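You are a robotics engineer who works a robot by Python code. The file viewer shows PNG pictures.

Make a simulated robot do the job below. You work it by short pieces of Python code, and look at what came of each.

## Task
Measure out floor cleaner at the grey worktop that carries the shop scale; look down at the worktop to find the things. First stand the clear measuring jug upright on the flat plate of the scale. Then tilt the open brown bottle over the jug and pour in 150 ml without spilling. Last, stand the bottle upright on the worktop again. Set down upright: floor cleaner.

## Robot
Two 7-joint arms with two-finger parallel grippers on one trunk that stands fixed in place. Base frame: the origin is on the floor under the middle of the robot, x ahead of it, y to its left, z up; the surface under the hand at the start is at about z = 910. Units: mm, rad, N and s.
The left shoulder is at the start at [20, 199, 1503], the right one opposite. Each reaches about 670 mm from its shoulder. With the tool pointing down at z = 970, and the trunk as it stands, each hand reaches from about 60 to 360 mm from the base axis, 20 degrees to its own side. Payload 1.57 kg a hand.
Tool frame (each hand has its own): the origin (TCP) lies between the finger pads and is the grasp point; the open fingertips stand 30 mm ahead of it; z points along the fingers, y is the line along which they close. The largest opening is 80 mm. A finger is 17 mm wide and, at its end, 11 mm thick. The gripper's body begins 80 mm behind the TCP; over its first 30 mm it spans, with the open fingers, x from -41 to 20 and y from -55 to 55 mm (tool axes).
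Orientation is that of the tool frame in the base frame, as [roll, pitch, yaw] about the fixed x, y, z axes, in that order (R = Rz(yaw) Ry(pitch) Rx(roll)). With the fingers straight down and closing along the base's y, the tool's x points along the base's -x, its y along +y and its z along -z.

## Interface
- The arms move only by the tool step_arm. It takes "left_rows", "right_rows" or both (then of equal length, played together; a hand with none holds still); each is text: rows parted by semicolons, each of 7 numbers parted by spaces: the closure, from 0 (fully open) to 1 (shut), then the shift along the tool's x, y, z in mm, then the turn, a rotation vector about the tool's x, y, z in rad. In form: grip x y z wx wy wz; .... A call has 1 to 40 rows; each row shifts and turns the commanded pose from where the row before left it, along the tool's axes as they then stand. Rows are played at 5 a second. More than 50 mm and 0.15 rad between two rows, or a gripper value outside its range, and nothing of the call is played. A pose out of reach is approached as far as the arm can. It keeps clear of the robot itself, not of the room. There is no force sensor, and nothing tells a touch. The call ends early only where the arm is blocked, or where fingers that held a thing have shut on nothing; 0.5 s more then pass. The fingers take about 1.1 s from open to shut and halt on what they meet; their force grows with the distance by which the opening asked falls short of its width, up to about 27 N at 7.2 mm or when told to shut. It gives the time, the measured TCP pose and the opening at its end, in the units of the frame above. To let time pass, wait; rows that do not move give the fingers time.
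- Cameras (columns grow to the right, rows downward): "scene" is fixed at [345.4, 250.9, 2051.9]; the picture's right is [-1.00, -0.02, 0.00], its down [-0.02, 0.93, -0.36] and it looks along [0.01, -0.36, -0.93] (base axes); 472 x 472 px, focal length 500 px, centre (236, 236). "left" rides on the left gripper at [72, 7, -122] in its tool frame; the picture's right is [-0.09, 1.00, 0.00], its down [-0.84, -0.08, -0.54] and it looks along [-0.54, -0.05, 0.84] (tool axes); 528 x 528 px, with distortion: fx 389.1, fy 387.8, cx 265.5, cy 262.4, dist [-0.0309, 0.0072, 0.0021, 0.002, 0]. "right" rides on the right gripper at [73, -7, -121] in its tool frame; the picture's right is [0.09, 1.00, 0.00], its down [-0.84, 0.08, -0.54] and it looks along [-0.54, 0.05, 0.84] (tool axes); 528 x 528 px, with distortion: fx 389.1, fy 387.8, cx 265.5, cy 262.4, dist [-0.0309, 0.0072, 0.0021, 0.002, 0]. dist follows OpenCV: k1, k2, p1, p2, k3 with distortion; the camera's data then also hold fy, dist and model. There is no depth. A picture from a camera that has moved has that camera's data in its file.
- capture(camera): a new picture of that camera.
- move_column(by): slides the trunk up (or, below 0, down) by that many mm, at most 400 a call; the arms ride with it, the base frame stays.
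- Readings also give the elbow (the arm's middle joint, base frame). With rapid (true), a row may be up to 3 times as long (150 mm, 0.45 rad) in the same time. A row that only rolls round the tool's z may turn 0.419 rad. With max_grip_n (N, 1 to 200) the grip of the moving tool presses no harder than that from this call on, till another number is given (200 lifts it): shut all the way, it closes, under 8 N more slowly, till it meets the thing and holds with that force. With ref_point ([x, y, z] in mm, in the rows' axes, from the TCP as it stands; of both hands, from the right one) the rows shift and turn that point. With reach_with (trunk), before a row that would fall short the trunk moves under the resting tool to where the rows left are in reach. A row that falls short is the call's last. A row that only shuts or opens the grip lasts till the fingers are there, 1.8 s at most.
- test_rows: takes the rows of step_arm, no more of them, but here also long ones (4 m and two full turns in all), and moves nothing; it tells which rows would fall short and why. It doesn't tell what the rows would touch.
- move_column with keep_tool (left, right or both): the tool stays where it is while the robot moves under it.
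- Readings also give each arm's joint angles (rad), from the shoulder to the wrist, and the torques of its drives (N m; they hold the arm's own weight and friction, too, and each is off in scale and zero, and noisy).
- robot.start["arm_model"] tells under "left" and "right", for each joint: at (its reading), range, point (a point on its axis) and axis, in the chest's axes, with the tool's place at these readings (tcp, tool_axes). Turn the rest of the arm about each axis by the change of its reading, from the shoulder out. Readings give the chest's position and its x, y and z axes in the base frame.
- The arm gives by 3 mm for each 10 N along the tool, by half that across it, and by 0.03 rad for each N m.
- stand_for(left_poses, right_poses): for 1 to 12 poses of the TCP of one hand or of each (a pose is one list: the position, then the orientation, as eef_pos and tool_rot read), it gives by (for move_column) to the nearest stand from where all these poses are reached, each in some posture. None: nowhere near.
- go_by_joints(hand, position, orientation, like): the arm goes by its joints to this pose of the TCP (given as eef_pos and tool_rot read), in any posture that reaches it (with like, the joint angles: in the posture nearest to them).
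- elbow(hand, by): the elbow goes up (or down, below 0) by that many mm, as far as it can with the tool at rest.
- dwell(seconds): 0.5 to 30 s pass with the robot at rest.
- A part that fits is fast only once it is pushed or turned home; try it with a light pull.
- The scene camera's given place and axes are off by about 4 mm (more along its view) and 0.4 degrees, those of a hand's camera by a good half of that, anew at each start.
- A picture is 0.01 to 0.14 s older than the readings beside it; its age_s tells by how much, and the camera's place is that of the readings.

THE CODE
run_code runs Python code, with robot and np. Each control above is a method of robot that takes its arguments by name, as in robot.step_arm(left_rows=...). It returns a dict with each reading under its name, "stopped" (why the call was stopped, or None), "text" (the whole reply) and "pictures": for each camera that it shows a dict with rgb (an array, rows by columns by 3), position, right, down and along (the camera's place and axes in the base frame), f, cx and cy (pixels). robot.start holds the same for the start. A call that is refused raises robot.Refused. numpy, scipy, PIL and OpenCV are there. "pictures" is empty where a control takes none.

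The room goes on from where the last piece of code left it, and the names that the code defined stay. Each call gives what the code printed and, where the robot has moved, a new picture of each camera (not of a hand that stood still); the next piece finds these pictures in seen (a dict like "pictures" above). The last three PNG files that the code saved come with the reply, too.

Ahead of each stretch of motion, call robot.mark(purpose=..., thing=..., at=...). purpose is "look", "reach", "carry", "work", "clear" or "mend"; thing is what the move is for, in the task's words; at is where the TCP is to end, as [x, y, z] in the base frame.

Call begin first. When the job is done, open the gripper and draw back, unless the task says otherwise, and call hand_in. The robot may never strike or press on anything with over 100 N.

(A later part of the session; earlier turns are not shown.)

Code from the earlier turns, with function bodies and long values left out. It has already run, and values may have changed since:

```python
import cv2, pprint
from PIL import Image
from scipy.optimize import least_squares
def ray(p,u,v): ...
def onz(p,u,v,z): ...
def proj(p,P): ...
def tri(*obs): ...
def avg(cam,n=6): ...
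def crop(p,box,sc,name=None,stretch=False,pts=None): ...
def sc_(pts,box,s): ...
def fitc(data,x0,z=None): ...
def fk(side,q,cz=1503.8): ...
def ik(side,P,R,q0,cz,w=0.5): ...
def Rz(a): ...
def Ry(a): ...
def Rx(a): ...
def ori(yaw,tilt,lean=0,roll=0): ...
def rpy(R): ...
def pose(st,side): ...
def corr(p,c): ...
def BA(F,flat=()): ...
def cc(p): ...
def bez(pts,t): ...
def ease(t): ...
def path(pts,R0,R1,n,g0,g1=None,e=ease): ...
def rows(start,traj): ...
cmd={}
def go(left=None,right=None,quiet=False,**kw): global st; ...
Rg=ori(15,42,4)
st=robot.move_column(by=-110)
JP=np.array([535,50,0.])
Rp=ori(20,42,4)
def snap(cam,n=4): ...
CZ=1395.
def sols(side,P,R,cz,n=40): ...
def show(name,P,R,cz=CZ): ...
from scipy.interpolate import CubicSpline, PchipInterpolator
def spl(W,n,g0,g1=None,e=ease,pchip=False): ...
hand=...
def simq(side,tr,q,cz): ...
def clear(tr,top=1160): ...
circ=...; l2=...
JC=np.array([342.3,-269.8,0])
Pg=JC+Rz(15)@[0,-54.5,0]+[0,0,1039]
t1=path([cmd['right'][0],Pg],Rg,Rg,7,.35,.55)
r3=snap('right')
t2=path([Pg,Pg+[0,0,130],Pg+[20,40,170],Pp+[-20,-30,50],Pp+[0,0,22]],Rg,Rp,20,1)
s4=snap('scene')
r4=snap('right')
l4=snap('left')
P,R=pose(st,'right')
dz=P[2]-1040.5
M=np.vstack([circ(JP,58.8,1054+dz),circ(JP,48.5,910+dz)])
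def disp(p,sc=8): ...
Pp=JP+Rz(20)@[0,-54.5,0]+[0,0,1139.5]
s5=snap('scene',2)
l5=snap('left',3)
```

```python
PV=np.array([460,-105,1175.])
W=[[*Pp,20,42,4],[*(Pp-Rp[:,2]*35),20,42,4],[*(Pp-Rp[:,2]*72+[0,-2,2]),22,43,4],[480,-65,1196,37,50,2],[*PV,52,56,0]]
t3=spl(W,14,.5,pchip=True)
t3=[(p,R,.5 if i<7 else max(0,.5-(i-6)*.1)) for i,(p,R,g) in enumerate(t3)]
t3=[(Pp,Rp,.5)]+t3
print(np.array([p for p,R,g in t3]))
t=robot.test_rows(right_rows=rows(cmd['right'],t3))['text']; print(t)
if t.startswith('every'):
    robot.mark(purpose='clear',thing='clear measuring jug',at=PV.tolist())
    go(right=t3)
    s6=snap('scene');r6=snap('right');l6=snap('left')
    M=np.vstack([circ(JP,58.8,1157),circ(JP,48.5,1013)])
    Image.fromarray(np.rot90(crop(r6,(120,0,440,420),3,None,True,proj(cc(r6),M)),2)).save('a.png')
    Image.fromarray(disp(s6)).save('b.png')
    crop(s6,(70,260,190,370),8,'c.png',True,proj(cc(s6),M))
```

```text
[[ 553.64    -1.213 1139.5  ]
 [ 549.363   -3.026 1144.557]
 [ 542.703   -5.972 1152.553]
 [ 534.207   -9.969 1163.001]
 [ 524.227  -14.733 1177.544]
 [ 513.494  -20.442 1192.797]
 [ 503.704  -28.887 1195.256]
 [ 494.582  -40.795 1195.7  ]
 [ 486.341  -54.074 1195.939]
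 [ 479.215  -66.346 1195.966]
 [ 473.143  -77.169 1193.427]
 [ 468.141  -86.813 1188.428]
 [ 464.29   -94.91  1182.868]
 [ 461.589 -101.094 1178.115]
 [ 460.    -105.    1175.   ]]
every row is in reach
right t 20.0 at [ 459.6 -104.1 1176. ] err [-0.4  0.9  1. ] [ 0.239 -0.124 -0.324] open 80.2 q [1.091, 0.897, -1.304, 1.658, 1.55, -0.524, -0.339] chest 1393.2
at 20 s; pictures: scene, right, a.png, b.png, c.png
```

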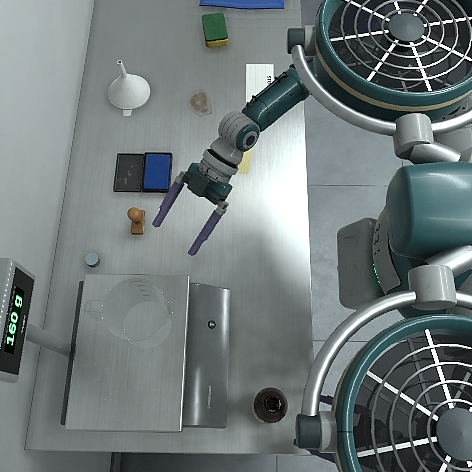

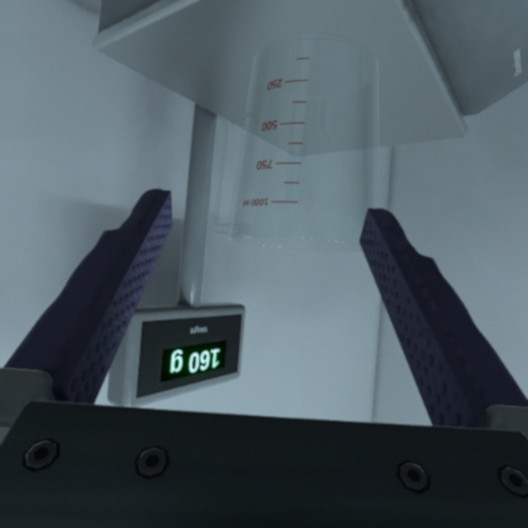

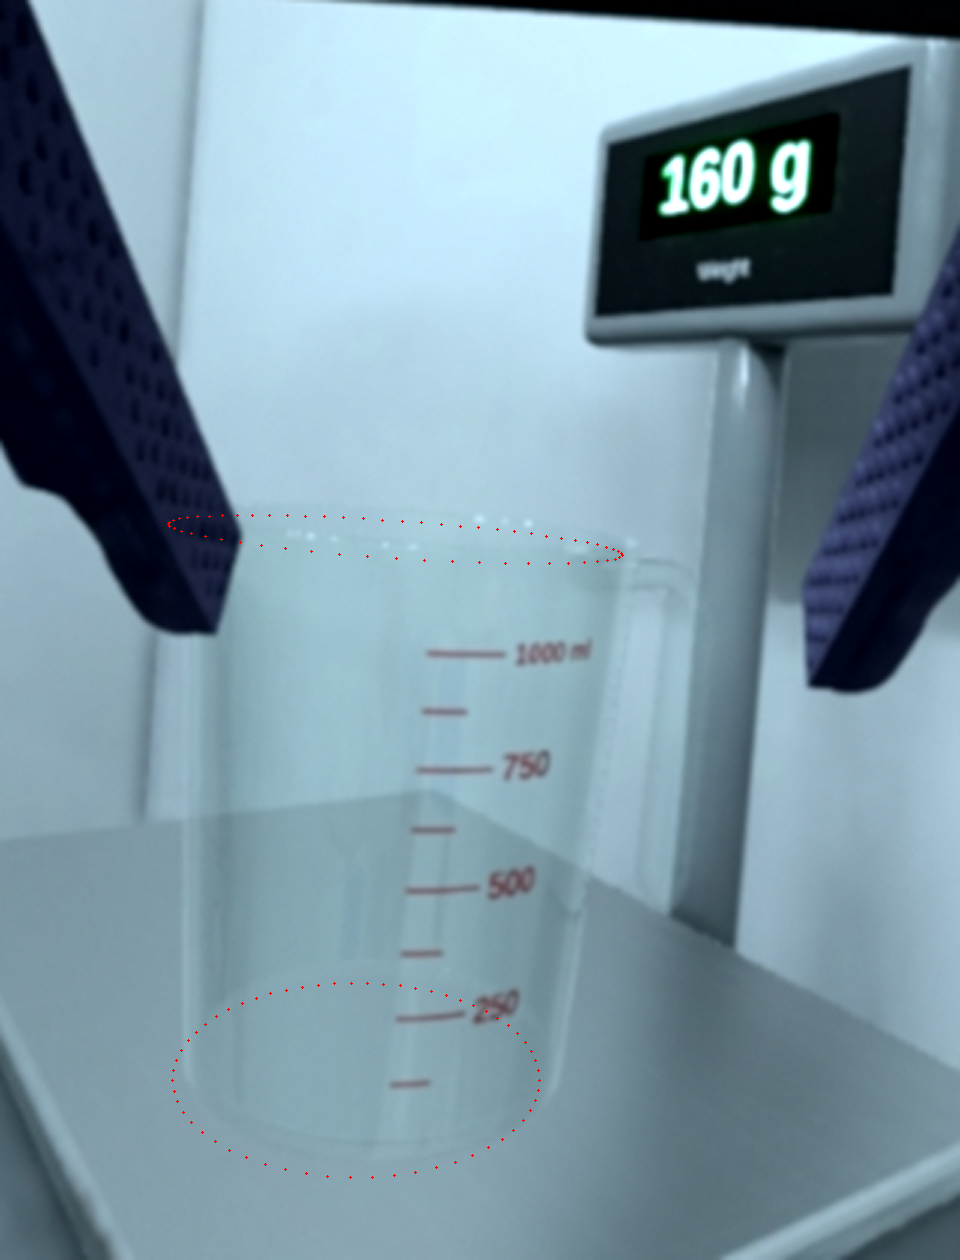

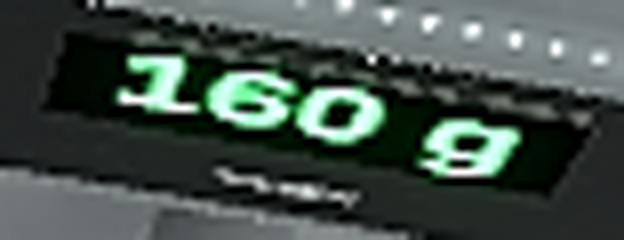

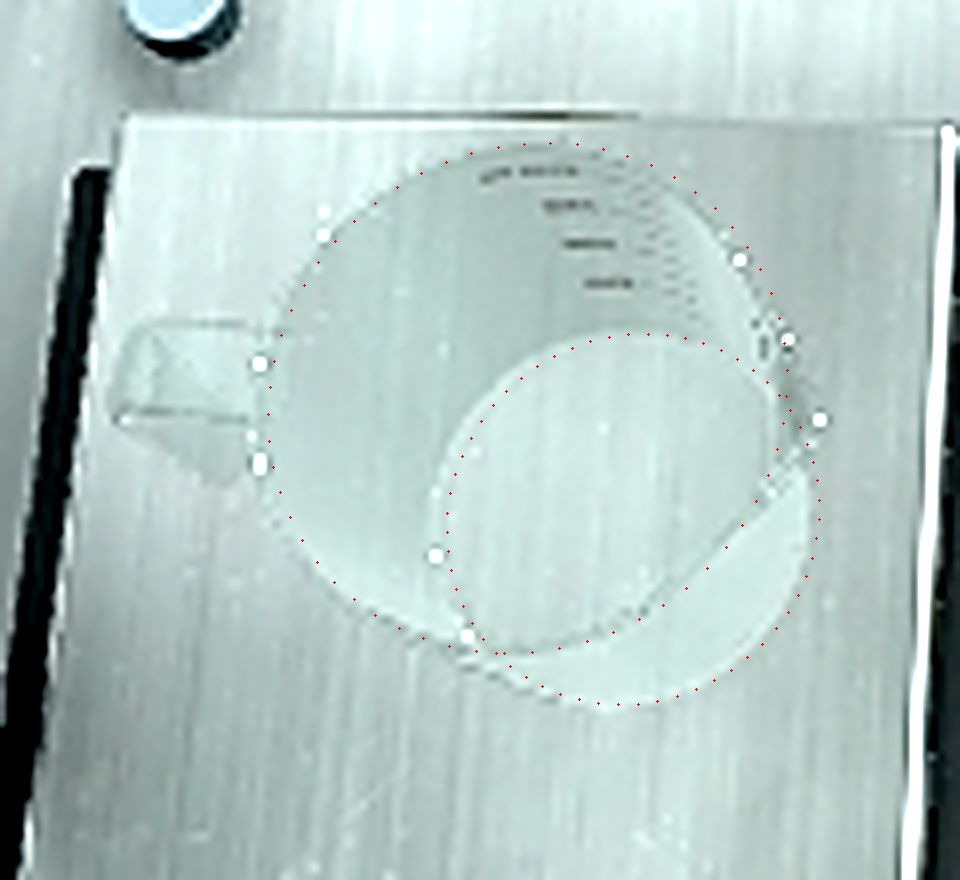

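```python
p=cc(l2)
L=[(415,50),(421,140),(436,330),(452,500),(460,545),(480,590),(500,612),(527,632),(520,650),(533,680),(536,717)]
Rr=[(632,25),(641,130),(656,320),(665,490),(661,540),(645,585),(625,612),(609,627),(617,642),(611,680),(613,712)]
def sil(p,uv,C):
    d=ray(p,*uv); o=p['position']; t=((C-o)[:2]@d[:2])/(d[:2]@d[:2]); X=o+t*d
    return np.cross(np.r_[d[:2]/np.linalg.norm(d[:2]),0],np.r_[(X-C)[:2],0])[2],X[2]-910
BC=onz(cc(s6),272.75,403.9,1113)*[1,1,0]; print(BC)
for a,b in zip(L,Rr): print(np.round(sil(p,np.array(a)/2,BC),1),np.round(sil(p,np.array(b)/2,BC),1))
print(tri((cc(s6),272.75,403.9),(p,574.5/2,714.5/2)))
crop(s6,(245,380,295,430),16,'a.png',(0,200),proj(cc(s6),np.vstack([circ(BC,32,1045),circ(BC,12.5,1113)])))
import glob,subprocess
print(subprocess.run('fc-list | head -20; find / -iname "*.ttf" 2>/dev/null | grep -i -E "dejavu.*bold" | head',shell=True,capture_output=True,text=True).stdout)
```

```text
[285.015 207.38    0.   ]
[-30.5   2.8] [32.7  2. ]
[-30.9  28.5] [33.2 31.7]
[-31.2  83.4] [33.8 86.1]
[-30.8 134. ] [ 33.1 135.9]
[-29.6 147.7] [ 31.  150.7]
[-24.8 162. ] [ 25.4 164.2]
[-19.3 169.5] [ 18.8 172.3]
[-11.6 176.5] [ 13.7 176.7]
[-14.2 181.9] [ 15.8 181.5]
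[-10.9 191.8] [ 13.1 193.4]
[-10.9 203.6] [ 13.  203.6]
(array([ 285.262,  207.886, 1113.847]), [array([-0.1,  0.3]), array([-0.8,  0.1])])
at 20 s; pictures: a.png
```

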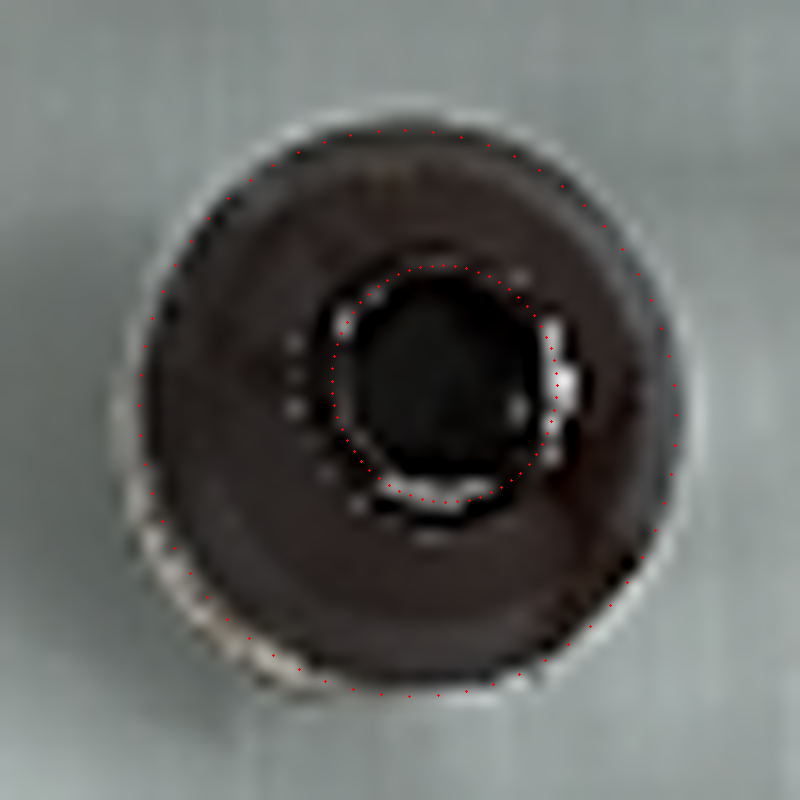

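```python
BC=np.array([285.3,208.3,0]); JP=np.array([538,51,0.]); ZR=1159
hz=[0,135,149,163,171,176.5,204]; hr=np.array([32.3,32.3,30.5,25.2,19.2,12.5,12.2])
gx,gz=np.meshgrid(np.arange(-32,32,.25)+.125,np.arange(2,204,.5)+.25)
wv=2*np.sqrt(np.clip((np.interp(gz,hz,hr)-1)**2-gx**2,0,None))*.125/1000
def Vret(th,head=0):
    t=np.radians(th); h=(gz-204)*np.cos(t)-(gx-11.2)*np.sin(t); return wv[h<head].sum()
for th in (0,30,40,50,55,60,65,70,72,74,76,78,80,82,84,86,88,90,92): print(th,round(Vret(th)),round(Vret(th,3)),round(Vret(th,6)))
HG=85
Rb=ori(-20,62); Pb=BC+[0,0,910+HG]
fy=-15
def pp(th,lip_s=22,lip_h=25):
    # TCP pose for bottle tilt th with the lower lip lip_s before the jug's centre, lip_h over the rim
    B=Rz(fy)@Rx(th); lip=JP+Rz(fy)@[0,lip_s,ZR+lip_h]
    return lip-B@[0,-12.2,204-HG],B@ori(0,62)
aa=np.linspace(0,2*np.pi,24,endpoint=False)
bpts=np.array([[np.interp(z,hz,hr)*np.cos(a),np.interp(z,hz,hr)*np.sin(a),z-HG] for z in np.linspace(0,204,52) for a in aa])@ori(0,62)
jpts=np.vstack([circ(JP,np.interp(z,[1014,ZR],[49,59]),z) for z in np.linspace(1014,ZR,30)]+[JP+[-72,0,ZR]])
from scipy.spatial import cKDTree
JT=cKDTree(jpts)
def jcl(P,R): return round(JT.query(P+bpts@R.T)[0].min()),round(JT.query(P+hand@R.T)[0].min()),round((P+bpts@R.T)[:,2].min())
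for th,s,h in ((30,40,70),(35,35,60),(40,30,55),(50,25,50),(60,22,42),(70,22,34),(80,22,28),(90,22,25)): print(th,pp(th,s,h)[0],jcl(*pp(th,s,h)))
```

```text
0 508 508 508
30 506 507 508
40 504 506 507
50 503 505 506
55 499 503 505
60 491 498 503
65 478 488 496
70 457 470 482
72 444 460 473
74 428 446 463
76 408 429 448
78 380 406 429
80 344 374 402
82 304 335 366
84 262 294 326
86 219 251 284
88 176 208 240
90 134 165 196
92 96 124 155
30 [ 566.487  157.315 1132.043] (2, 1, 1042)
35 [ 567.311  160.39  1128.519] (2, 2, 1040)
40 [ 567.981  162.89  1130.683] (1, 2, 1045)
50 [ 570.094  170.776 1141.854] (2, 3, 1062)
60 [ 571.946  177.688 1152.066] (3, 8, 1082)
70 [ 573.716  184.294 1163.764] (5, 14, 1104)
80 [ 574.574  187.496 1178.351] (8, 21, 1132)
90 [ 574.493  187.196 1196.2  ] (13, 27, 1164)
at 20 s; pictures: none, as the robot has not moved
```

```python
robot.mark(purpose='reach',thing='open brown bottle',at=Pb.tolist())
Pb=BC+[0,0.7,910+HG]
t4=path([cmd['left'][0],Pb],Rb,Rb,8,0)
go(left=t4+[(Pb,Rb,1)],max_grip_n=16)
print(st['left_joint torques'])
l7=snap('left'); s7=snap('scene',2)
G0=pose(st,'left')
crop(l7,(0,0,528,420),2,'a.png',True,proj(cc(l7),np.vstack([circ(BC,np.interp(z,hz,hr),910+z) for z in (50,85,120,149,163)])))
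```

```text
left t 23.3 at [285.5 208.1 995.9] err [ 0.2 -0.9  0.9] [-0.197 -0.105  0.088] open 62.7 q [0.656, 1.059, -2.037, 1.834, -1.157, -0.948, 2.32] chest 1393.2
[2.38, 3.77, 1.22, 1.47, -0.4, -0.37, 0.0]
at 23 s; pictures: scene, left, a.png
```

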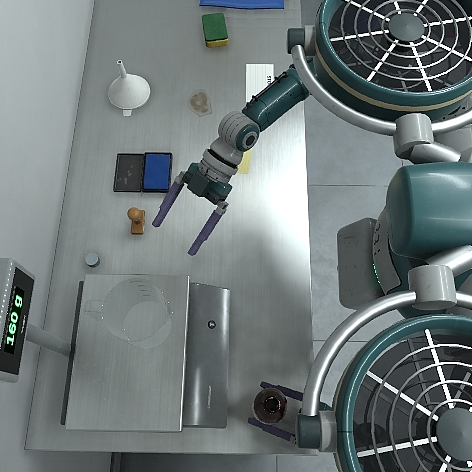

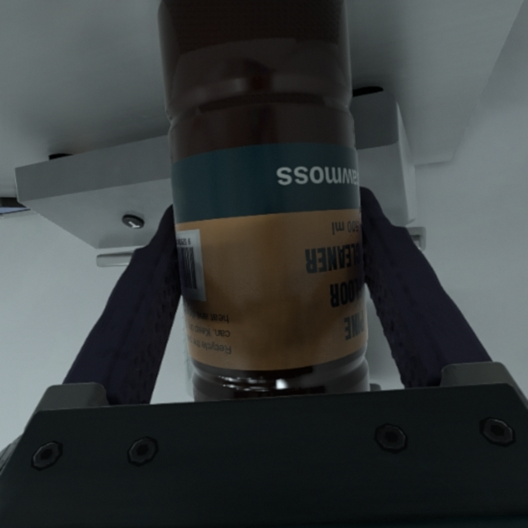

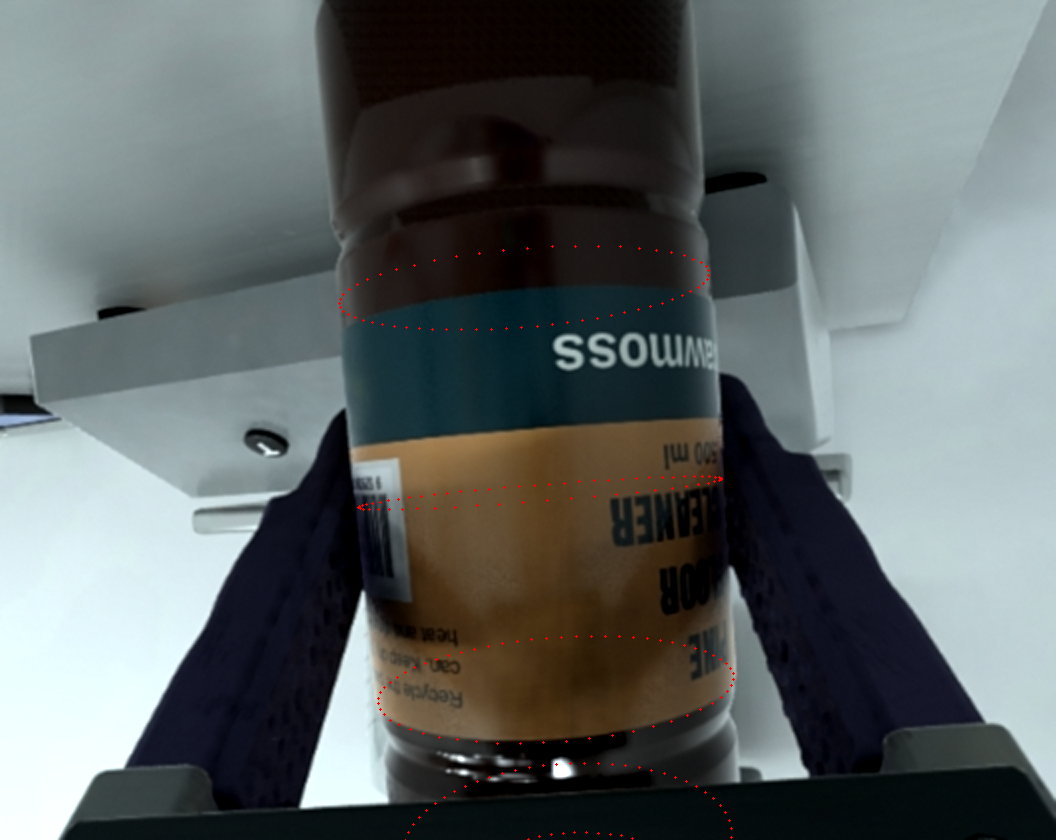

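```python
print(list(st['pictures']))
hf=PchipInterpolator([0,30,40,50,60,70,80,90,100],[120,100,88,75,60,46,35,27,24])
def PP(th): return pp(th,15,float(hf(th)))
for th in (30,40,50,60,70,80,85,90,95): print(th,PP(th)[0],jcl(*PP(th)))
def sm(x): x=np.clip(x,0,1); return 3*x*x-2*x**3
def carry(u):
    P=bez([Pb,Pb+[0,0,100],Pb+[120,10,165],PP(50)[0]+[-30,25,0],PP(50)[0]],u)
    th=50*np.clip((u-.35)/.65,0,1)**1.5
    return P,Rz(-20+(fy+20)*u)@Rx(th)@ori(0,62),1
N=26
t5=[carry(0.15*(i/N)+0.85*sm(i/N)) for i in range(1,N+1)]
def scl(P,R):
    X=np.vstack([P+bpts@R.T,P+hand@R.T]); top=np.where(X[:,0]<355,910,np.where(X[:,0]<440,np.interp(X[:,0],[355,440],[955,1005]),1015)); return round((X[:,2]-top).min())
for P,R,g in t5: print(np.round(P),round(np.degrees(np.arccos(min(1,(R@ori(0,62).T)[2,2])))),jcl(P,R),scl(P,R))
t6=[(*PP(th),1) for th in range(55,96,5)]
print(simq('left',t5+t6,np.array(st['left_joint angles']),CZ)[::2])
print(robot.test_rows(left_rows=rows(cmd['left'],t5+t6))['text'])
c=robot.capture(camera='right'); print(c['text'])
```

```text
[]
30 [ 560.017  133.167 1162.043] (1, 2, 1072)
40 [ 564.099  148.402 1163.683] (4, 2, 1078)
50 [ 567.506  161.117 1166.854] (10, 8, 1087)
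60 [ 570.134  170.926 1170.066] (10, 2, 1100)
70 [ 571.904  177.532 1175.764] (10, 9, 1116)
80 [ 572.762  180.734 1185.351] (11, 15, 1139)
85 [ 572.84   181.024 1191.17 ] (11, 19, 1152)
90 [ 572.682  180.434 1198.2  ] (12, 21, 1166)
95 [ 572.289  178.97  1206.542] (15, 24, 1170)
[285. 209. 999.] 0 (214, 213, 914) 4
[ 286.  209. 1005.] 0 (213, 212, 920) 10
[ 287.  209. 1014.] 0 (212, 210, 929) 19
[ 289.  209. 1025.] 0 (209, 207, 940) 30
[ 294.  209. 1037.] 0 (205, 202, 952) 42
[ 300.  210. 1050.] 0 (199, 195, 965) 55
[ 309.  210. 1064.] 0 (190, 186, 979) 69
[ 320.  210. 1077.] 0 (180, 175, 992) 82
[ 334.  210. 1091.] 0 (168, 161, 1006) 44
[ 351.  209. 1104.] 0 (154, 145, 1019) 47
[ 370.  208. 1116.] 1 (139, 127, 1030) 48
[ 390.  206. 1126.] 3 (123, 109, 1040) 47
[ 411.  204. 1136.] 6 (106, 90, 1048) 35
[ 433.  201. 1144.] 9 (90, 72, 1055) 40
[ 454.  198. 1150.] 13 (75, 55, 1060) 45
[ 474.  194. 1155.] 17 (62, 41, 1065) 50
[ 493.  190. 1159.] 21 (51, 30, 1068) 53
[ 510.  185. 1162.] 25 (41, 24, 1071) 56
[ 525.  181. 1164.] 30 (34, 21, 1074) 59
[ 537.  176. 1165.] 34 (27, 19, 1077) 62
[ 547.  173. 1166.] 38 (22, 16, 1079) 64
[ 555.  169. 1167.] 41 (19, 14, 1081) 66
[ 560.  166. 1167.] 44 (15, 12, 1083) 68
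[ 564.  164. 1167.] 47 (12, 10, 1085) 70
[ 566.  162. 1167.] 49 (11, 9, 1087) 72
[ 568.  161. 1167.] 50 (10, 8, 1087) 72
[[   0.66     1.068   -2.037    1.845   -1.15    -0.946    2.31     0.     319.783   93.916  397.25  1280.482]
 [   0.69     1.117   -2.034    1.926   -1.118   -0.933    2.26     0.     305.99    91.057  403.635 1290.333]
 [   0.744    1.185   -2.024    2.033   -1.054   -0.902    2.185    0.     287.058   87.29   411.642 1304.815]
 [   0.827    1.25    -2.       2.132   -0.942   -0.846    2.092    0.     268.728   84.634  418.461 1320.596]
 [   0.941    1.288   -1.962    2.191   -0.764   -0.776    1.979    0.001  257.553   86.861  421.836 1333.766]
 [   1.08     1.268   -1.931    2.186   -0.532   -0.722    1.84     0.001  258.471   99.181  419.933 1342.133]
 [   1.223    1.173   -1.928    2.121   -0.302   -0.746    1.66     0.001  270.799  125.286  409.938 1347.063]
 [   1.332    1.03    -1.937    2.      -0.142   -0.8      1.511    0.     293.     157.77   391.426 1351.717]
 [   1.396    0.871   -1.953    1.845   -0.051   -0.856    1.393    0.     319.843  188.386  366.18  1355.205]
 [   1.424    0.718   -1.975    1.684   -0.008   -0.905    1.296    0.     345.738  212.346  338.201 1356.031]
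 [   1.429    0.59    -2.       1.541    0.005   -0.948    1.217    0.     366.764  228.401  312.151 1354.214]
 [   1.424    0.495   -2.025    1.435    0.004   -0.985    1.158    0.     381.211  237.613  291.854 1351.13 ]
 [   1.417    0.439   -2.044    1.373   -0.001   -1.012    1.121    0.     389.144  241.957  279.494 1348.52 ]
 [   1.416    0.411   -2.078    1.341   -0.026   -1.05     1.077    0.     393.21   243.721  273.563 1347.094]
 [   1.415    0.379   -2.136    1.301   -0.072   -1.112    1.006    0.     397.95   245.463  266.788 1345.214]
 [   1.417    0.346   -2.193    1.268   -0.11    -1.177    0.927    0.     401.847  247.195  259.918 1344.203]
 [   1.425    0.314   -2.249    1.244   -0.141   -1.243    0.838    0.     404.537  248.964  253.302 1344.624]
 [   1.444    0.285   -2.304    1.237   -0.165   -1.31     0.738    0.     405.276  250.929  247.524 1347.783]]
every row is in reach
taken
at 23 s; pictures: scene
```

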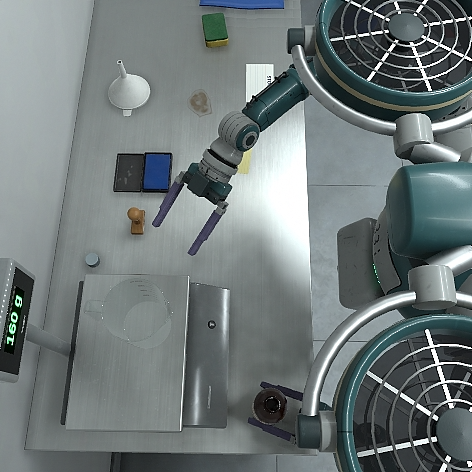

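```python
hand=np.array([[x,y,z] for x in (-9,9) for y in (-48,-32,32,48) for z in np.arange(-80,31,10)]+[[x,y,z] for x in (-41,-10,20) for y in (-52,-25,0,25,52) for z in (-80,-110,-140)]+[[95,7,-110],[60,7,-100]],float)
hf=PchipInterpolator([40,50,60,70,80,90,100],[98,84,68,52,39,29,25])
sf=PchipInterpolator([40,50,60,70,80,100],[24,21,18,16,15,15])
def PP(th): return pp(th,float(sf(th)),float(hf(th)))
for th in (50,55,60,65,70,75,80,85,90): print(th,PP(th)[0],jcl(*PP(th)))
t5=[carry(0.15*(i/N)+0.85*sm(i/N)) for i in range(1,N+1)]
print(min(min(jcl(P,R)[:2]) for P,R,g in t5))
robot.mark(purpose='carry',thing='open brown bottle',at=PP(50)[0].tolist())
go(left=t5)
print(st['left_joint torques'])
l8=snap('left',2); s8=snap('scene',2); r8=snap('right',2)
P,R=pose(st,'left'); X=P+bpts@R.T; X=X.reshape(52,24,3)[[0,10,20,30,37,41,45,51]].reshape(-1,3)
Image.fromarray(np.rot90(crop(r8,(120,0,528,420),3,None,True,proj(cc(r8),X)),2)).save('a.png')
crop(s8,(40,250,200,440),6,'b.png',True,proj(cc(s8),np.vstack([X,circ(JP,58.8,ZR)])))
print(robot.capture(camera='right').keys())
```

```text
50 [ 569.059  166.912 1175.854] (20, 17, 1096)
55 [ 570.068  170.68  1176.871] (20, 18, 1102)
60 [ 570.911  173.824 1178.066] (19, 12, 1108)
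65 [ 571.614  176.448 1179.558] (17, 8, 1114)
70 [ 572.163  178.498 1181.764] (16, 10, 1122)
75 [ 572.536  179.889 1185.105] (14, 12, 1132)
80 [ 572.762  180.734 1189.351] (14, 15, 1143)
85 [ 572.84   181.024 1194.083] (14, 18, 1154)
90 [ 572.682  180.434 1200.2  ] (14, 21, 1168)
17
left t 28.8 at [ 570.2  165.7 1176.2] err [ 1.141 -1.212  0.346] [-0.066  0.274 -0.236] open 62.7 q [1.429, 0.459, -2.014, 1.388, 0.01, -1.007, 1.065] chest 1395.2
[12.23, 0.67, 4.32, -1.49, -1.12, -0.64, -0.07]
dict_keys(['stopped', 'text', 'taken', 'pictures'])
at 29 s; pictures: scene, left, a.png, b.png
```

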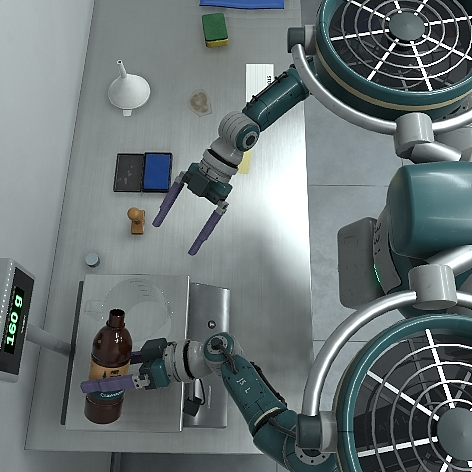

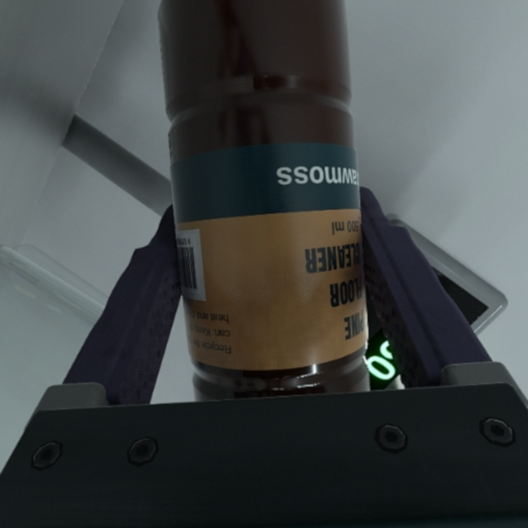

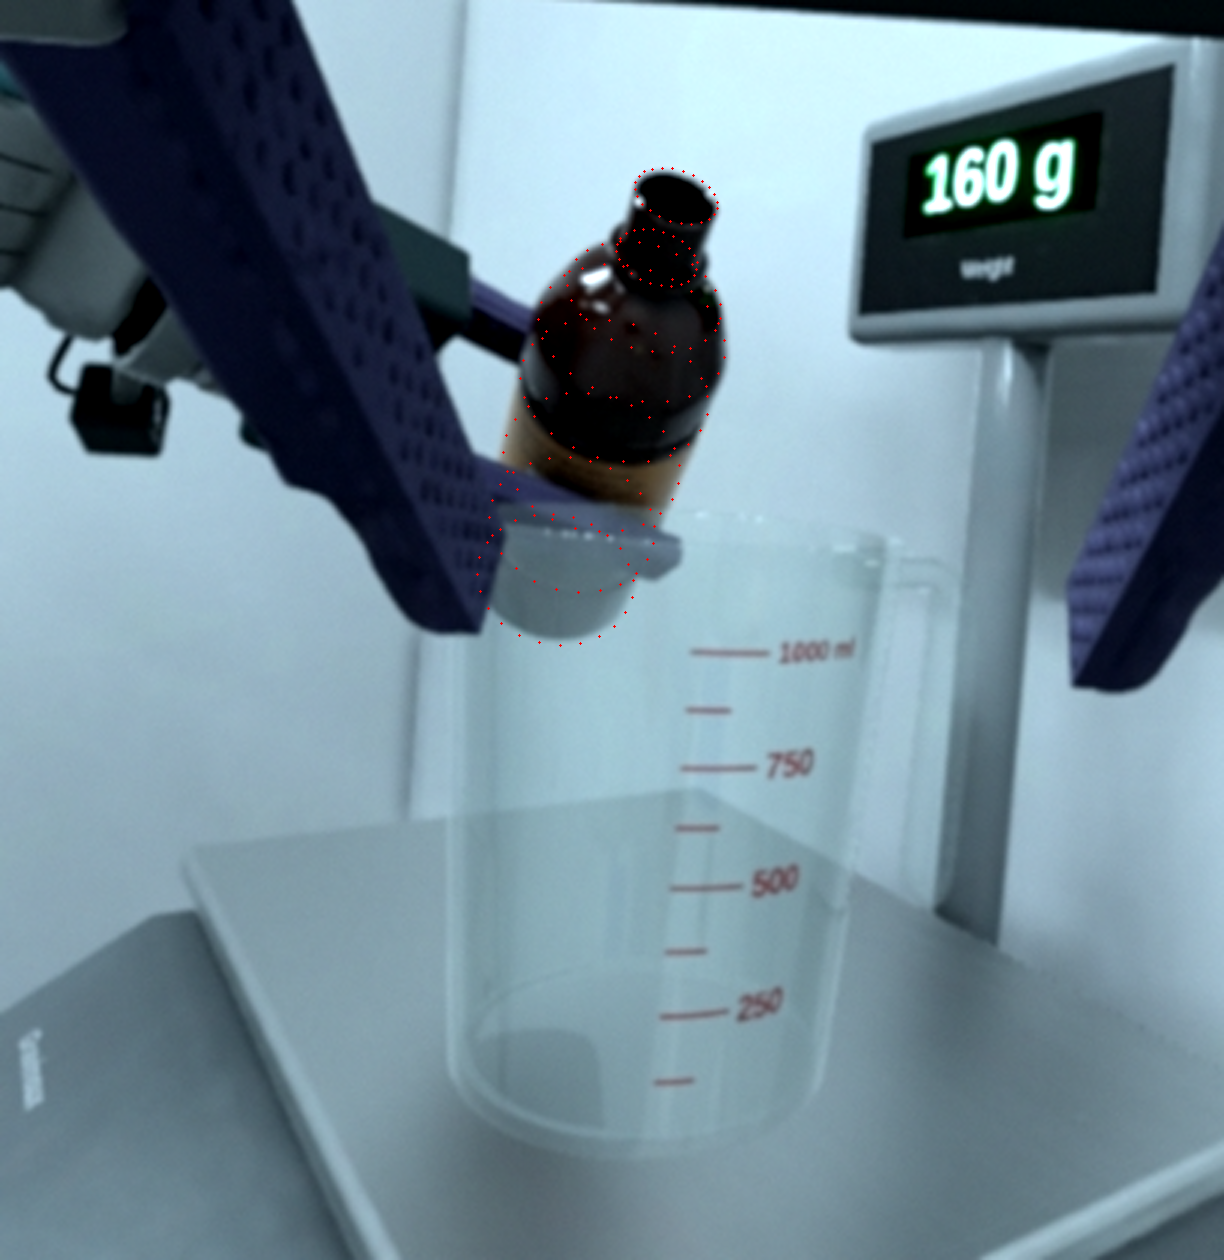

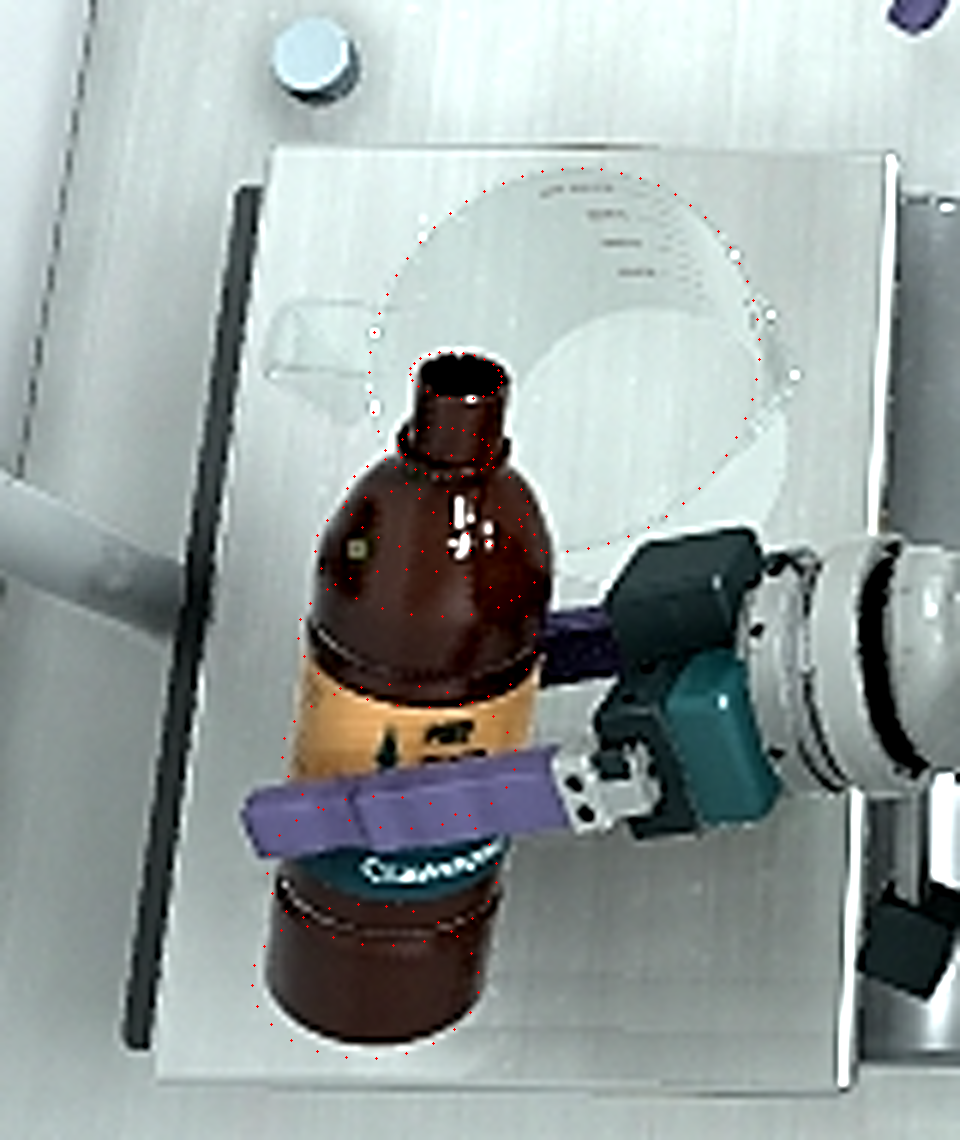

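```python
import re,time
GL={'0':"M942 748 Q942 1028 889 1142 T713 1257 T536 1142 T483 748 Q483 465 536 349 T713 233 Q836 233 889 349 T942 748 Z M1327 745 Q1327 374 1167 172 T713 -29 Q418 -29 258 172 T98 745 Q98 1117 258 1318 T713 1520 Q1007 1520 1167 1318 T1327 745 Z",
'1':"M240 266 H580 V1231 L231 1159 V1421 L578 1493 H944 V266 H1284 V0 H240 Z",
'2':"M590 283 H1247 V0 H162 V283 L707 764 Q780 830 815 893 T850 1024 Q850 1129 779 1193 T592 1257 Q502 1257 395 1218 T166 1104 V1432 Q296 1475 423 1497 T672 1520 Q940 1520 1088 1402 T1237 1073 Q1237 951 1174 845 T909 563 Z",
'3':"M954 805 Q1105 766 1183 669 T1262 424 Q1262 202 1092 86 T596 -29 Q481 -29 365 -10 T137 45 V342 Q245 288 351 260 T561 233 Q714 233 795 286 T877 438 Q877 540 793 592 T547 645 H393 V893 H555 Q700 893 771 938 T842 1077 Q842 1163 773 1210 T578 1257 Q485 1257 390 1236 T201 1174 V1456 Q315 1488 427 1504 T647 1520 Q938 1520 1082 1424 T1227 1137 Q1227 1006 1158 922 T954 805 Z",
'4':"M754 1176 L332 551 H754 Z M690 1493 H1118 V551 H1331 V272 H1118 V0 H754 V272 H92 V602 Z",
'5':"M217 1493 H1174 V1210 H524 V979 Q568 991 612 997 T705 1004 Q978 1004 1130 867 T1282 487 Q1282 245 1116 108 T657 -29 Q530 -29 405 -4 T158 70 V373 Q280 303 389 268 T596 233 Q736 233 816 301 T897 487 Q897 605 816 673 T596 741 Q513 741 419 719 T217 653 Z",
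'6':"M741 737 Q640 737 589 671 T539 475 T589 278 T741 213 T893 278 T944 475 T893 671 T741 737 Z M1217 1454 V1178 Q1122 1223 1038 1244 T874 1266 Q702 1266 606 1170 T494 887 Q560 936 637 960 T805 985 Q1034 985 1174 851 T1315 500 Q1315 260 1158 115 T737 -29 Q446 -29 286 167 T127 725 Q127 1095 313 1306 T825 1518 Q928 1518 1025 1502 T1217 1454 Z",
'7':"M137 1493 H1262 V1276 L680 0 H305 L856 1210 H137 Z",
'8':"M713 668 Q605 668 547 609 T489 440 T547 271 T713 213 Q820 213 877 271 T934 440 Q934 551 877 609 T713 668 Z M432 795 Q296 836 227 921 T158 1133 Q158 1322 299 1421 T713 1520 Q984 1520 1125 1421 T1266 1133 Q1266 1006 1196 921 T991 795 Q1143 753 1220 658 T1298 420 Q1298 198 1150 84 T713 -29 Q422 -29 273 84 T125 420 Q125 564 202 658 T432 795 Z M522 1094 Q522 1005 571 957 T713 909 Q803 909 852 957 T901 1094 T852 1230 T713 1278 Q621 1278 571 1230 T522 1094 Z"}
def outl(s):
    C=[];cur=None;ctl=None
    for c,a in re.findall(r'([A-Z])([^A-Z]*)',s):
        v=np.array(a.split(),float)
        if c=='M': C.append([v]);cur=v
        elif c in 'LHV': cur=v if c=='L' else np.array([v[0],cur[1]]) if c=='H' else np.array([cur[0],v[0]]); C[-1].append(cur)
        elif c in 'QT':
            ctl=v[:2] if c=='Q' else 2*cur-ctl; e=v[-2:]; C[-1]+=[bez([cur,ctl,e],t) for t in (.25,.5,.75,1)]; cur=e
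    return [np.array(c) for c in C]
OL={k:outl(v) for k,v in GL.items()}; OL['9']=[[1421,1489]-c for c in OL['6']]
GW,GH=30,44
def glyph(k):
    im=np.zeros((GH*8,GW*8),np.uint8); cv2.fillPoly(im,[np.round(np.c_[c[:,0],1790-c[:,1]]/47.5*8).astype(np.int32) for c in OL[k]],255)
    return cv2.resize(im,(GW,GH),interpolation=cv2.INTER_AREA).astype(np.float32)/255
GI={k:glyph(k) for k in OL}
def tmpl(n,sx,sy,g):
    a=np.hstack([np.zeros((GH,4),np.float32)]+[GI[c] for c in str(n)]+[np.zeros((GH,4),np.float32)])
    return np.tanh(g*cv2.GaussianBlur(a,(15,15),abs(sx),sigmaY=abs(sy)))
def nrm(a): a=a-a.mean(); return (a/np.linalg.norm(a)).ravel()
from scipy.ndimage import map_coordinates
uu,vv=np.meshgrid(np.linspace(0,1,98),np.linspace(0,1,GH))
def rect(rgb,c):
    c=np.reshape(c,(4,2)); X=(1-uu)[...,None]*((1-vv)[...,None]*c[0]+vv[...,None]*c[3])+uu[...,None]*((1-vv)[...,None]*c[1]+vv[...,None]*c[2])
    return map_coordinates(rgb[...,1],[X[...,1]-.5,X[...,0]-.5],order=1,output=np.float64)
RD={}
for cam,p,c0 in (('right',r8,[222.5,371.5,187.5,378,188,349.5,223,345]),('scene',s8,[20.5,342,16.5,310,6.5,311.5,10.5,346])):
    if cam=='scene': c0=[4.5,344,9,308,20,312,14.5,349]
    best=None
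    for k in range(4):
        x0=np.r_[np.array(c0)+np.random.RandomState(k).randn(8)*.7*(k>0),2,2,2]
        s=least_squares(lambda x:nrm(rect(p['rgb'],x[:8]))-nrm(tmpl(160,*x[8:])),x0,diff_step=1e-4)
        if best is None or s.cost<best.cost: best=s
    x=best.x; NS=np.arange(100,600); RD[cam]=(x,np.array([nrm(tmpl(n,*x[8:])) for n in NS],np.float32)); print(cam,x,1-best.cost)
def read(rgb,cam,lo=100,hi=599):
    x,T=RD[cam]; sh=[(a,b) for a in (-.6,0,.6) for b in (-1.6,-.8,0,.8,1.6)] if cam=='right' else [(0,0)]
    V=np.array([nrm(rect(rgb,x[:8].reshape(4,2)+s)) for s in sh],np.float32)
    sc=(T@V.T).max(1); sc[(NS<lo)|(NS>hi)]=-1; o=np.argsort(-sc)[:3]; return [(int(NS[i]),round(float(sc[i]),3)) for i in o]
t0=time.time(); print(read(r6['rgb'],'right'),time.time()-t0); print(read(s5['rgb'],'scene'),read(s6['rgb'],'scene'))
t0=time.time(); c=robot.capture(camera='right'); print(time.time()-t0,c['taken'],read(c['pictures']['right']['rgb'],'right'))
Image.fromarray(cv2.resize(np.vstack([np.hstack([rect(r8['rgb'],RD['right'][0][:8]),255*tmpl(160,*RD['right'][0][8:]),255*tmpl(235,*RD['right'][0][8:])]),np.hstack([rect(s5['rgb'],RD['scene'][0][:8]),255*tmpl(490,*RD['scene'][0][8:]),255*tmpl(378,*RD['scene'][0][8:])])]).clip(0,255).astype(np.uint8),None,fx=3,fy=3)).save('a.png')
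def lever(q):
    q=np.array(q); return np.array([(fk('left',q+1e-4*np.eye(7)[j])[0][2]-fk('left',q)[0][2])/1e-4/1000 for j in range(7)])
print(lever([1.578,0.134,-1.086,1.131,1.356,-2.011,0.953]),[9.27,0.83,2.76,0.47,0.07,0.14,0.02])
print(lever([0.656,1.059,-2.037,1.834,-1.157,-0.948,2.32]),[2.38,3.77,1.22,1.47,-0.4,-0.37,0.0])
print(lever(st['left_joint angles']),st['left_joint torques'])
```

```text
right [221.016 368.642 187.161 377.765 188.465 351.19  222.543 345.596   3.741   1.845   1.625] 0.975197658283184
scene [  5.16  345.828  11.537 308.591  19.584 312.515  13.231 348.218   1.781   2.263   1.954] 0.9531777008089628
[(160, 0.967), (180, 0.955), (100, 0.95)] 0.013727664947509766
[(490, 0.924), (400, 0.918), (480, 0.914)] [(160, 0.954), (180, 0.941), (100, 0.921)]
0.356398344039917  [(160, 0.975), (180, 0.962), (100, 0.96)]
[ 0.378  0.001  0.19   0.054 -0.    -0.    -0.   ] [9.27, 0.83, 2.76, 0.47, 0.07, 0.14, 0.02]
[ 0.265  0.007  0.229  0.136 -0.111 -0.126  0.   ] [2.38, 3.77, 1.22, 1.47, -0.4, -0.37, 0.0]
[ 0.549 -0.005  0.274 -0.089 -0.154 -0.083 -0.   ] [12.23, 0.67, 4.32, -1.49, -1.12, -0.64, -0.07]
at 29 s; pictures: a.png
```

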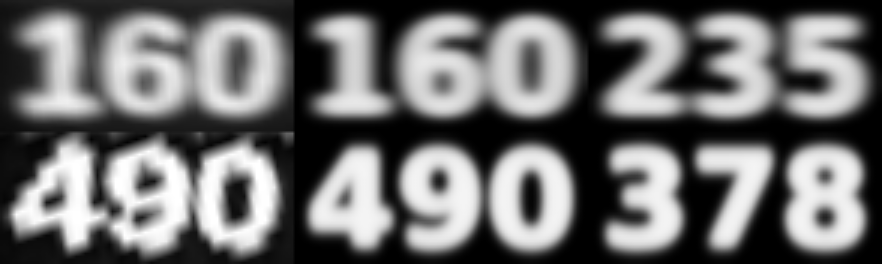

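```python
TH=50.; LOG=[]
def tilt(th,n,e=lambda t:t):
    global TH
    go(left=[(*PP(TH+(th-TH)*e(i/n)),1) for i in range(1,n+1)],quiet=True); TH=th
def mth(): return np.degrees(np.arccos((pose(st,'left')[1]@ori(0,62).T)[2,2]))
def look(lo=150,hi=400):
    rgb=robot.capture(camera='right')['pictures']['right']['rgb']; r=read(rgb,'right',lo,hi)
    LOG.append((st['time_s'],TH,mth(),r,rgb)); print(st['time_s'],round(TH,2),round(mth(),2),r); return r[0]
def sheet(k0,name='a.png'):
    ims=[np.rot90(crop(l[4],(160,20,390,400),1.5),2) for l in LOG[k0:]]
    while len(ims)%5: ims.append(ims[0]*0)
    Image.fromarray(np.vstack([np.hstack(ims[i:i+5]) for i in range(0,len(ims),5)])).save(name,compress_level=1)
robot.mark(purpose='work',thing='floor cleaner, poured from the brown bottle into the measuring jug',at=PP(86)[0].tolist())
tilt(72,12,lambda t:0.25*t+0.75*(1-(1-t)**2))
m,sc=look()
while m<=160 and sc>0.93 and TH<82 and not st['stopped']:
    tilt(TH+(2.5 if TH<76 else 1.7),4); m,sc=look()
sheet(0)
```

```text
31.6 72 71.9 [(160, 0.974), (180, 0.96), (168, 0.936)]
33.4 74.5 74.28 [(160, 0.974), (180, 0.96), (168, 0.936)]
35.2 77.0 76.66 [(160, 0.974), (180, 0.961), (168, 0.936)]
37.2 78.7 78.6 [(165, 0.956), (166, 0.945), (185, 0.94)]
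at 38 s; pictures: scene, left, a.png
```

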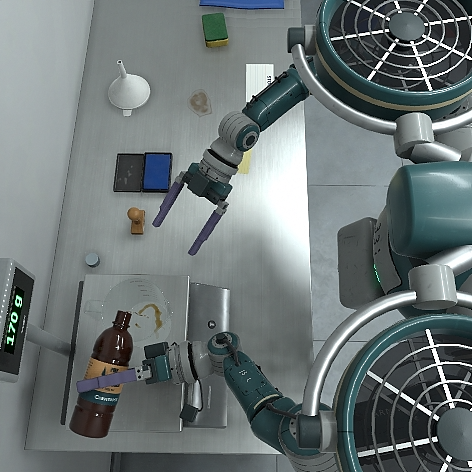

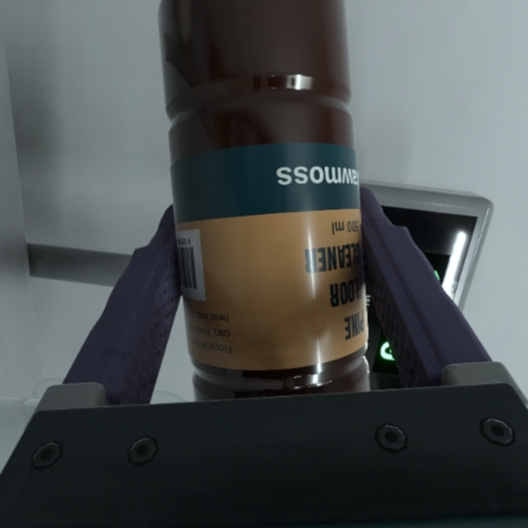

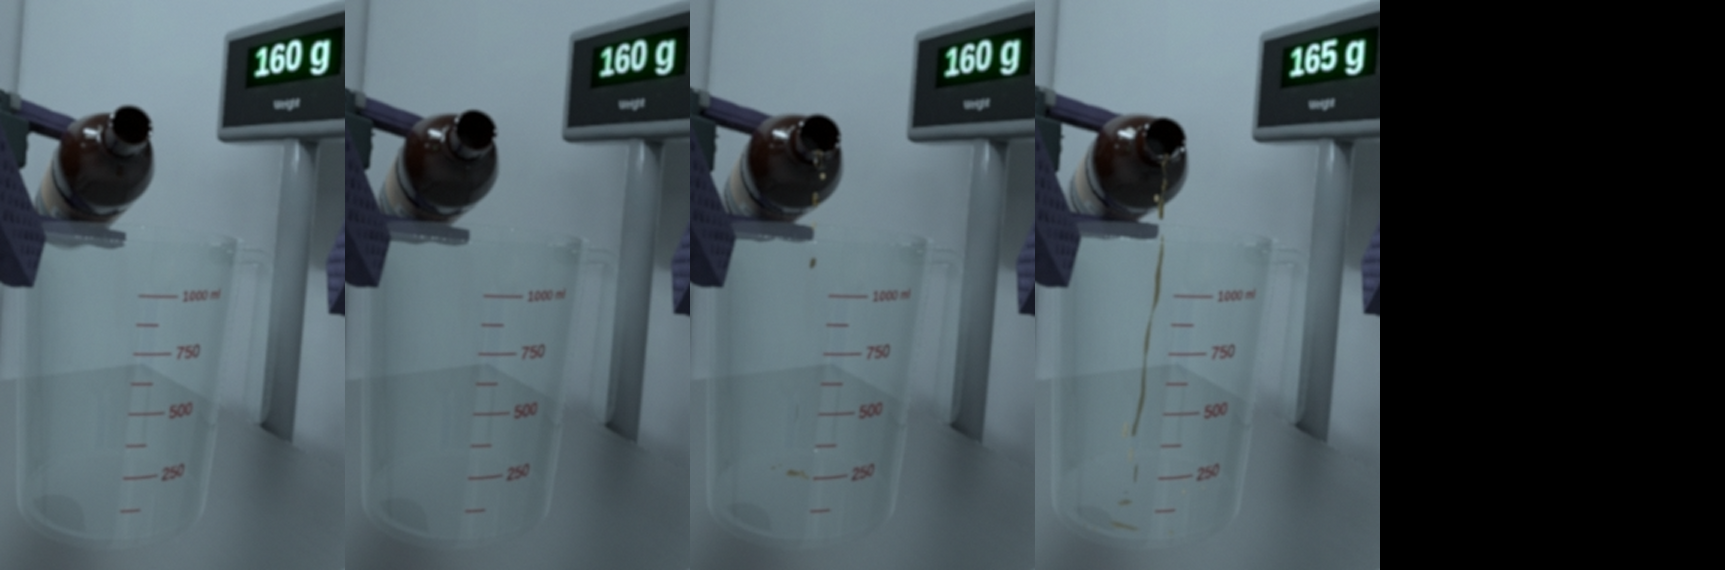

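```python
def read(rgb,cam,lo=100,hi=599):
    x,T=RD[cam]; sh=[(a,b) for a in (-.6,0,.6) for b in (-1.6,-.8,0,.8,1.6)] if cam=='right' else [(0,0)]
    V=np.array([nrm(rect(rgb,x[:8].reshape(4,2)+s)) for s in sh],np.float32)
    sc=(T@V.T).max(1); sc[(NS<lo)|(NS>hi)|(NS%5!=0)]=-1; o=np.argsort(-sc)[:2]; return [(int(NS[i]),round(float(sc[i]),3)) for i in o]
robot.mark(purpose='work',thing='floor cleaner, poured from the brown bottle into the measuring jug',at=PP(84)[0].tolist())
k0=len(LOG)
for th in (80,81.1,82.1,82.9,83.5):
    tilt(th,4); m,sc=look()
    if m>=245 or sc<0.88 or st['stopped']: break
sheet(k0)
```

```text
39.6 80 79.59 [(180, 0.98), (160, 0.95)]
41.4 81.1 81.0 [(195, 0.958), (185, 0.94)]
43.5 82.1 81.77 [(215, 0.952), (210, 0.911)]
45.3 82.9 82.66 [(230, 0.952), (280, 0.939)]
46.9 83.5 83.26 [(240, 0.97), (340, 0.915)]
at 48 s; pictures: scene, left, a.png
```

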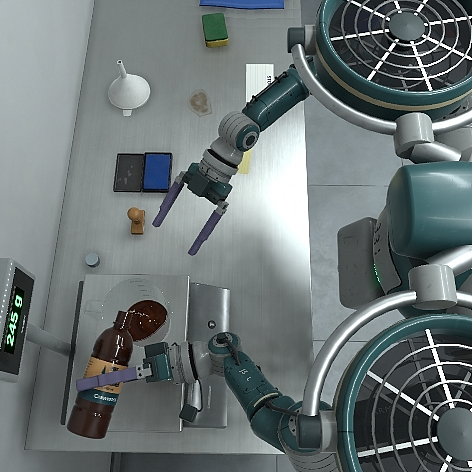

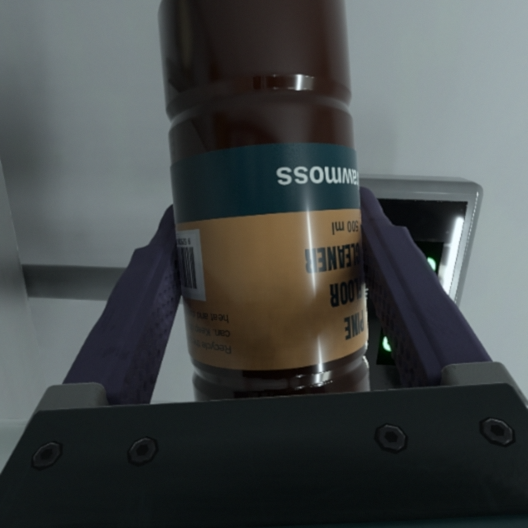

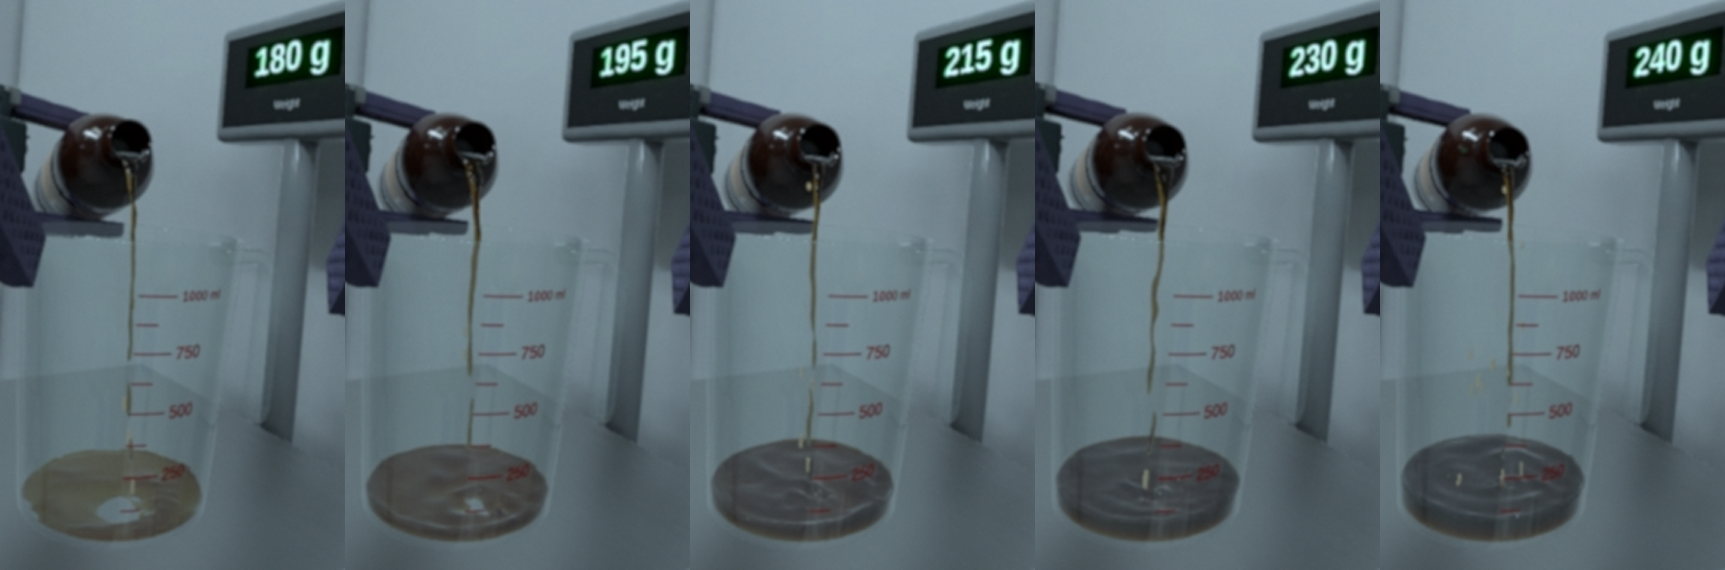

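```python
robot.mark(purpose='work',thing='floor cleaner, poured from the brown bottle into the measuring jug',at=PP(85.4)[0].tolist())
k0=len(LOG)
for th in (84.3,84.9,85.4):
    tilt(th,4); m,sc=look(235)
    if m>=278 or sc<0.88 or st['stopped']: break
sheet(k0)
Image.fromarray(np.rot90(crop(LOG[-1][4],(235,25,395,135),6,None,(20,160)),2)).save('b.png',compress_level=1)
```

```text
49.3 84.3 84.04 [(255, 0.945), (265, 0.925)]
51.0 84.9 84.72 [(270, 0.968), (370, 0.905)]
52.7 85.4 85.18 [(280, 0.975), (260, 0.944)]
at 53 s; pictures: scene, a.png, b.png
```

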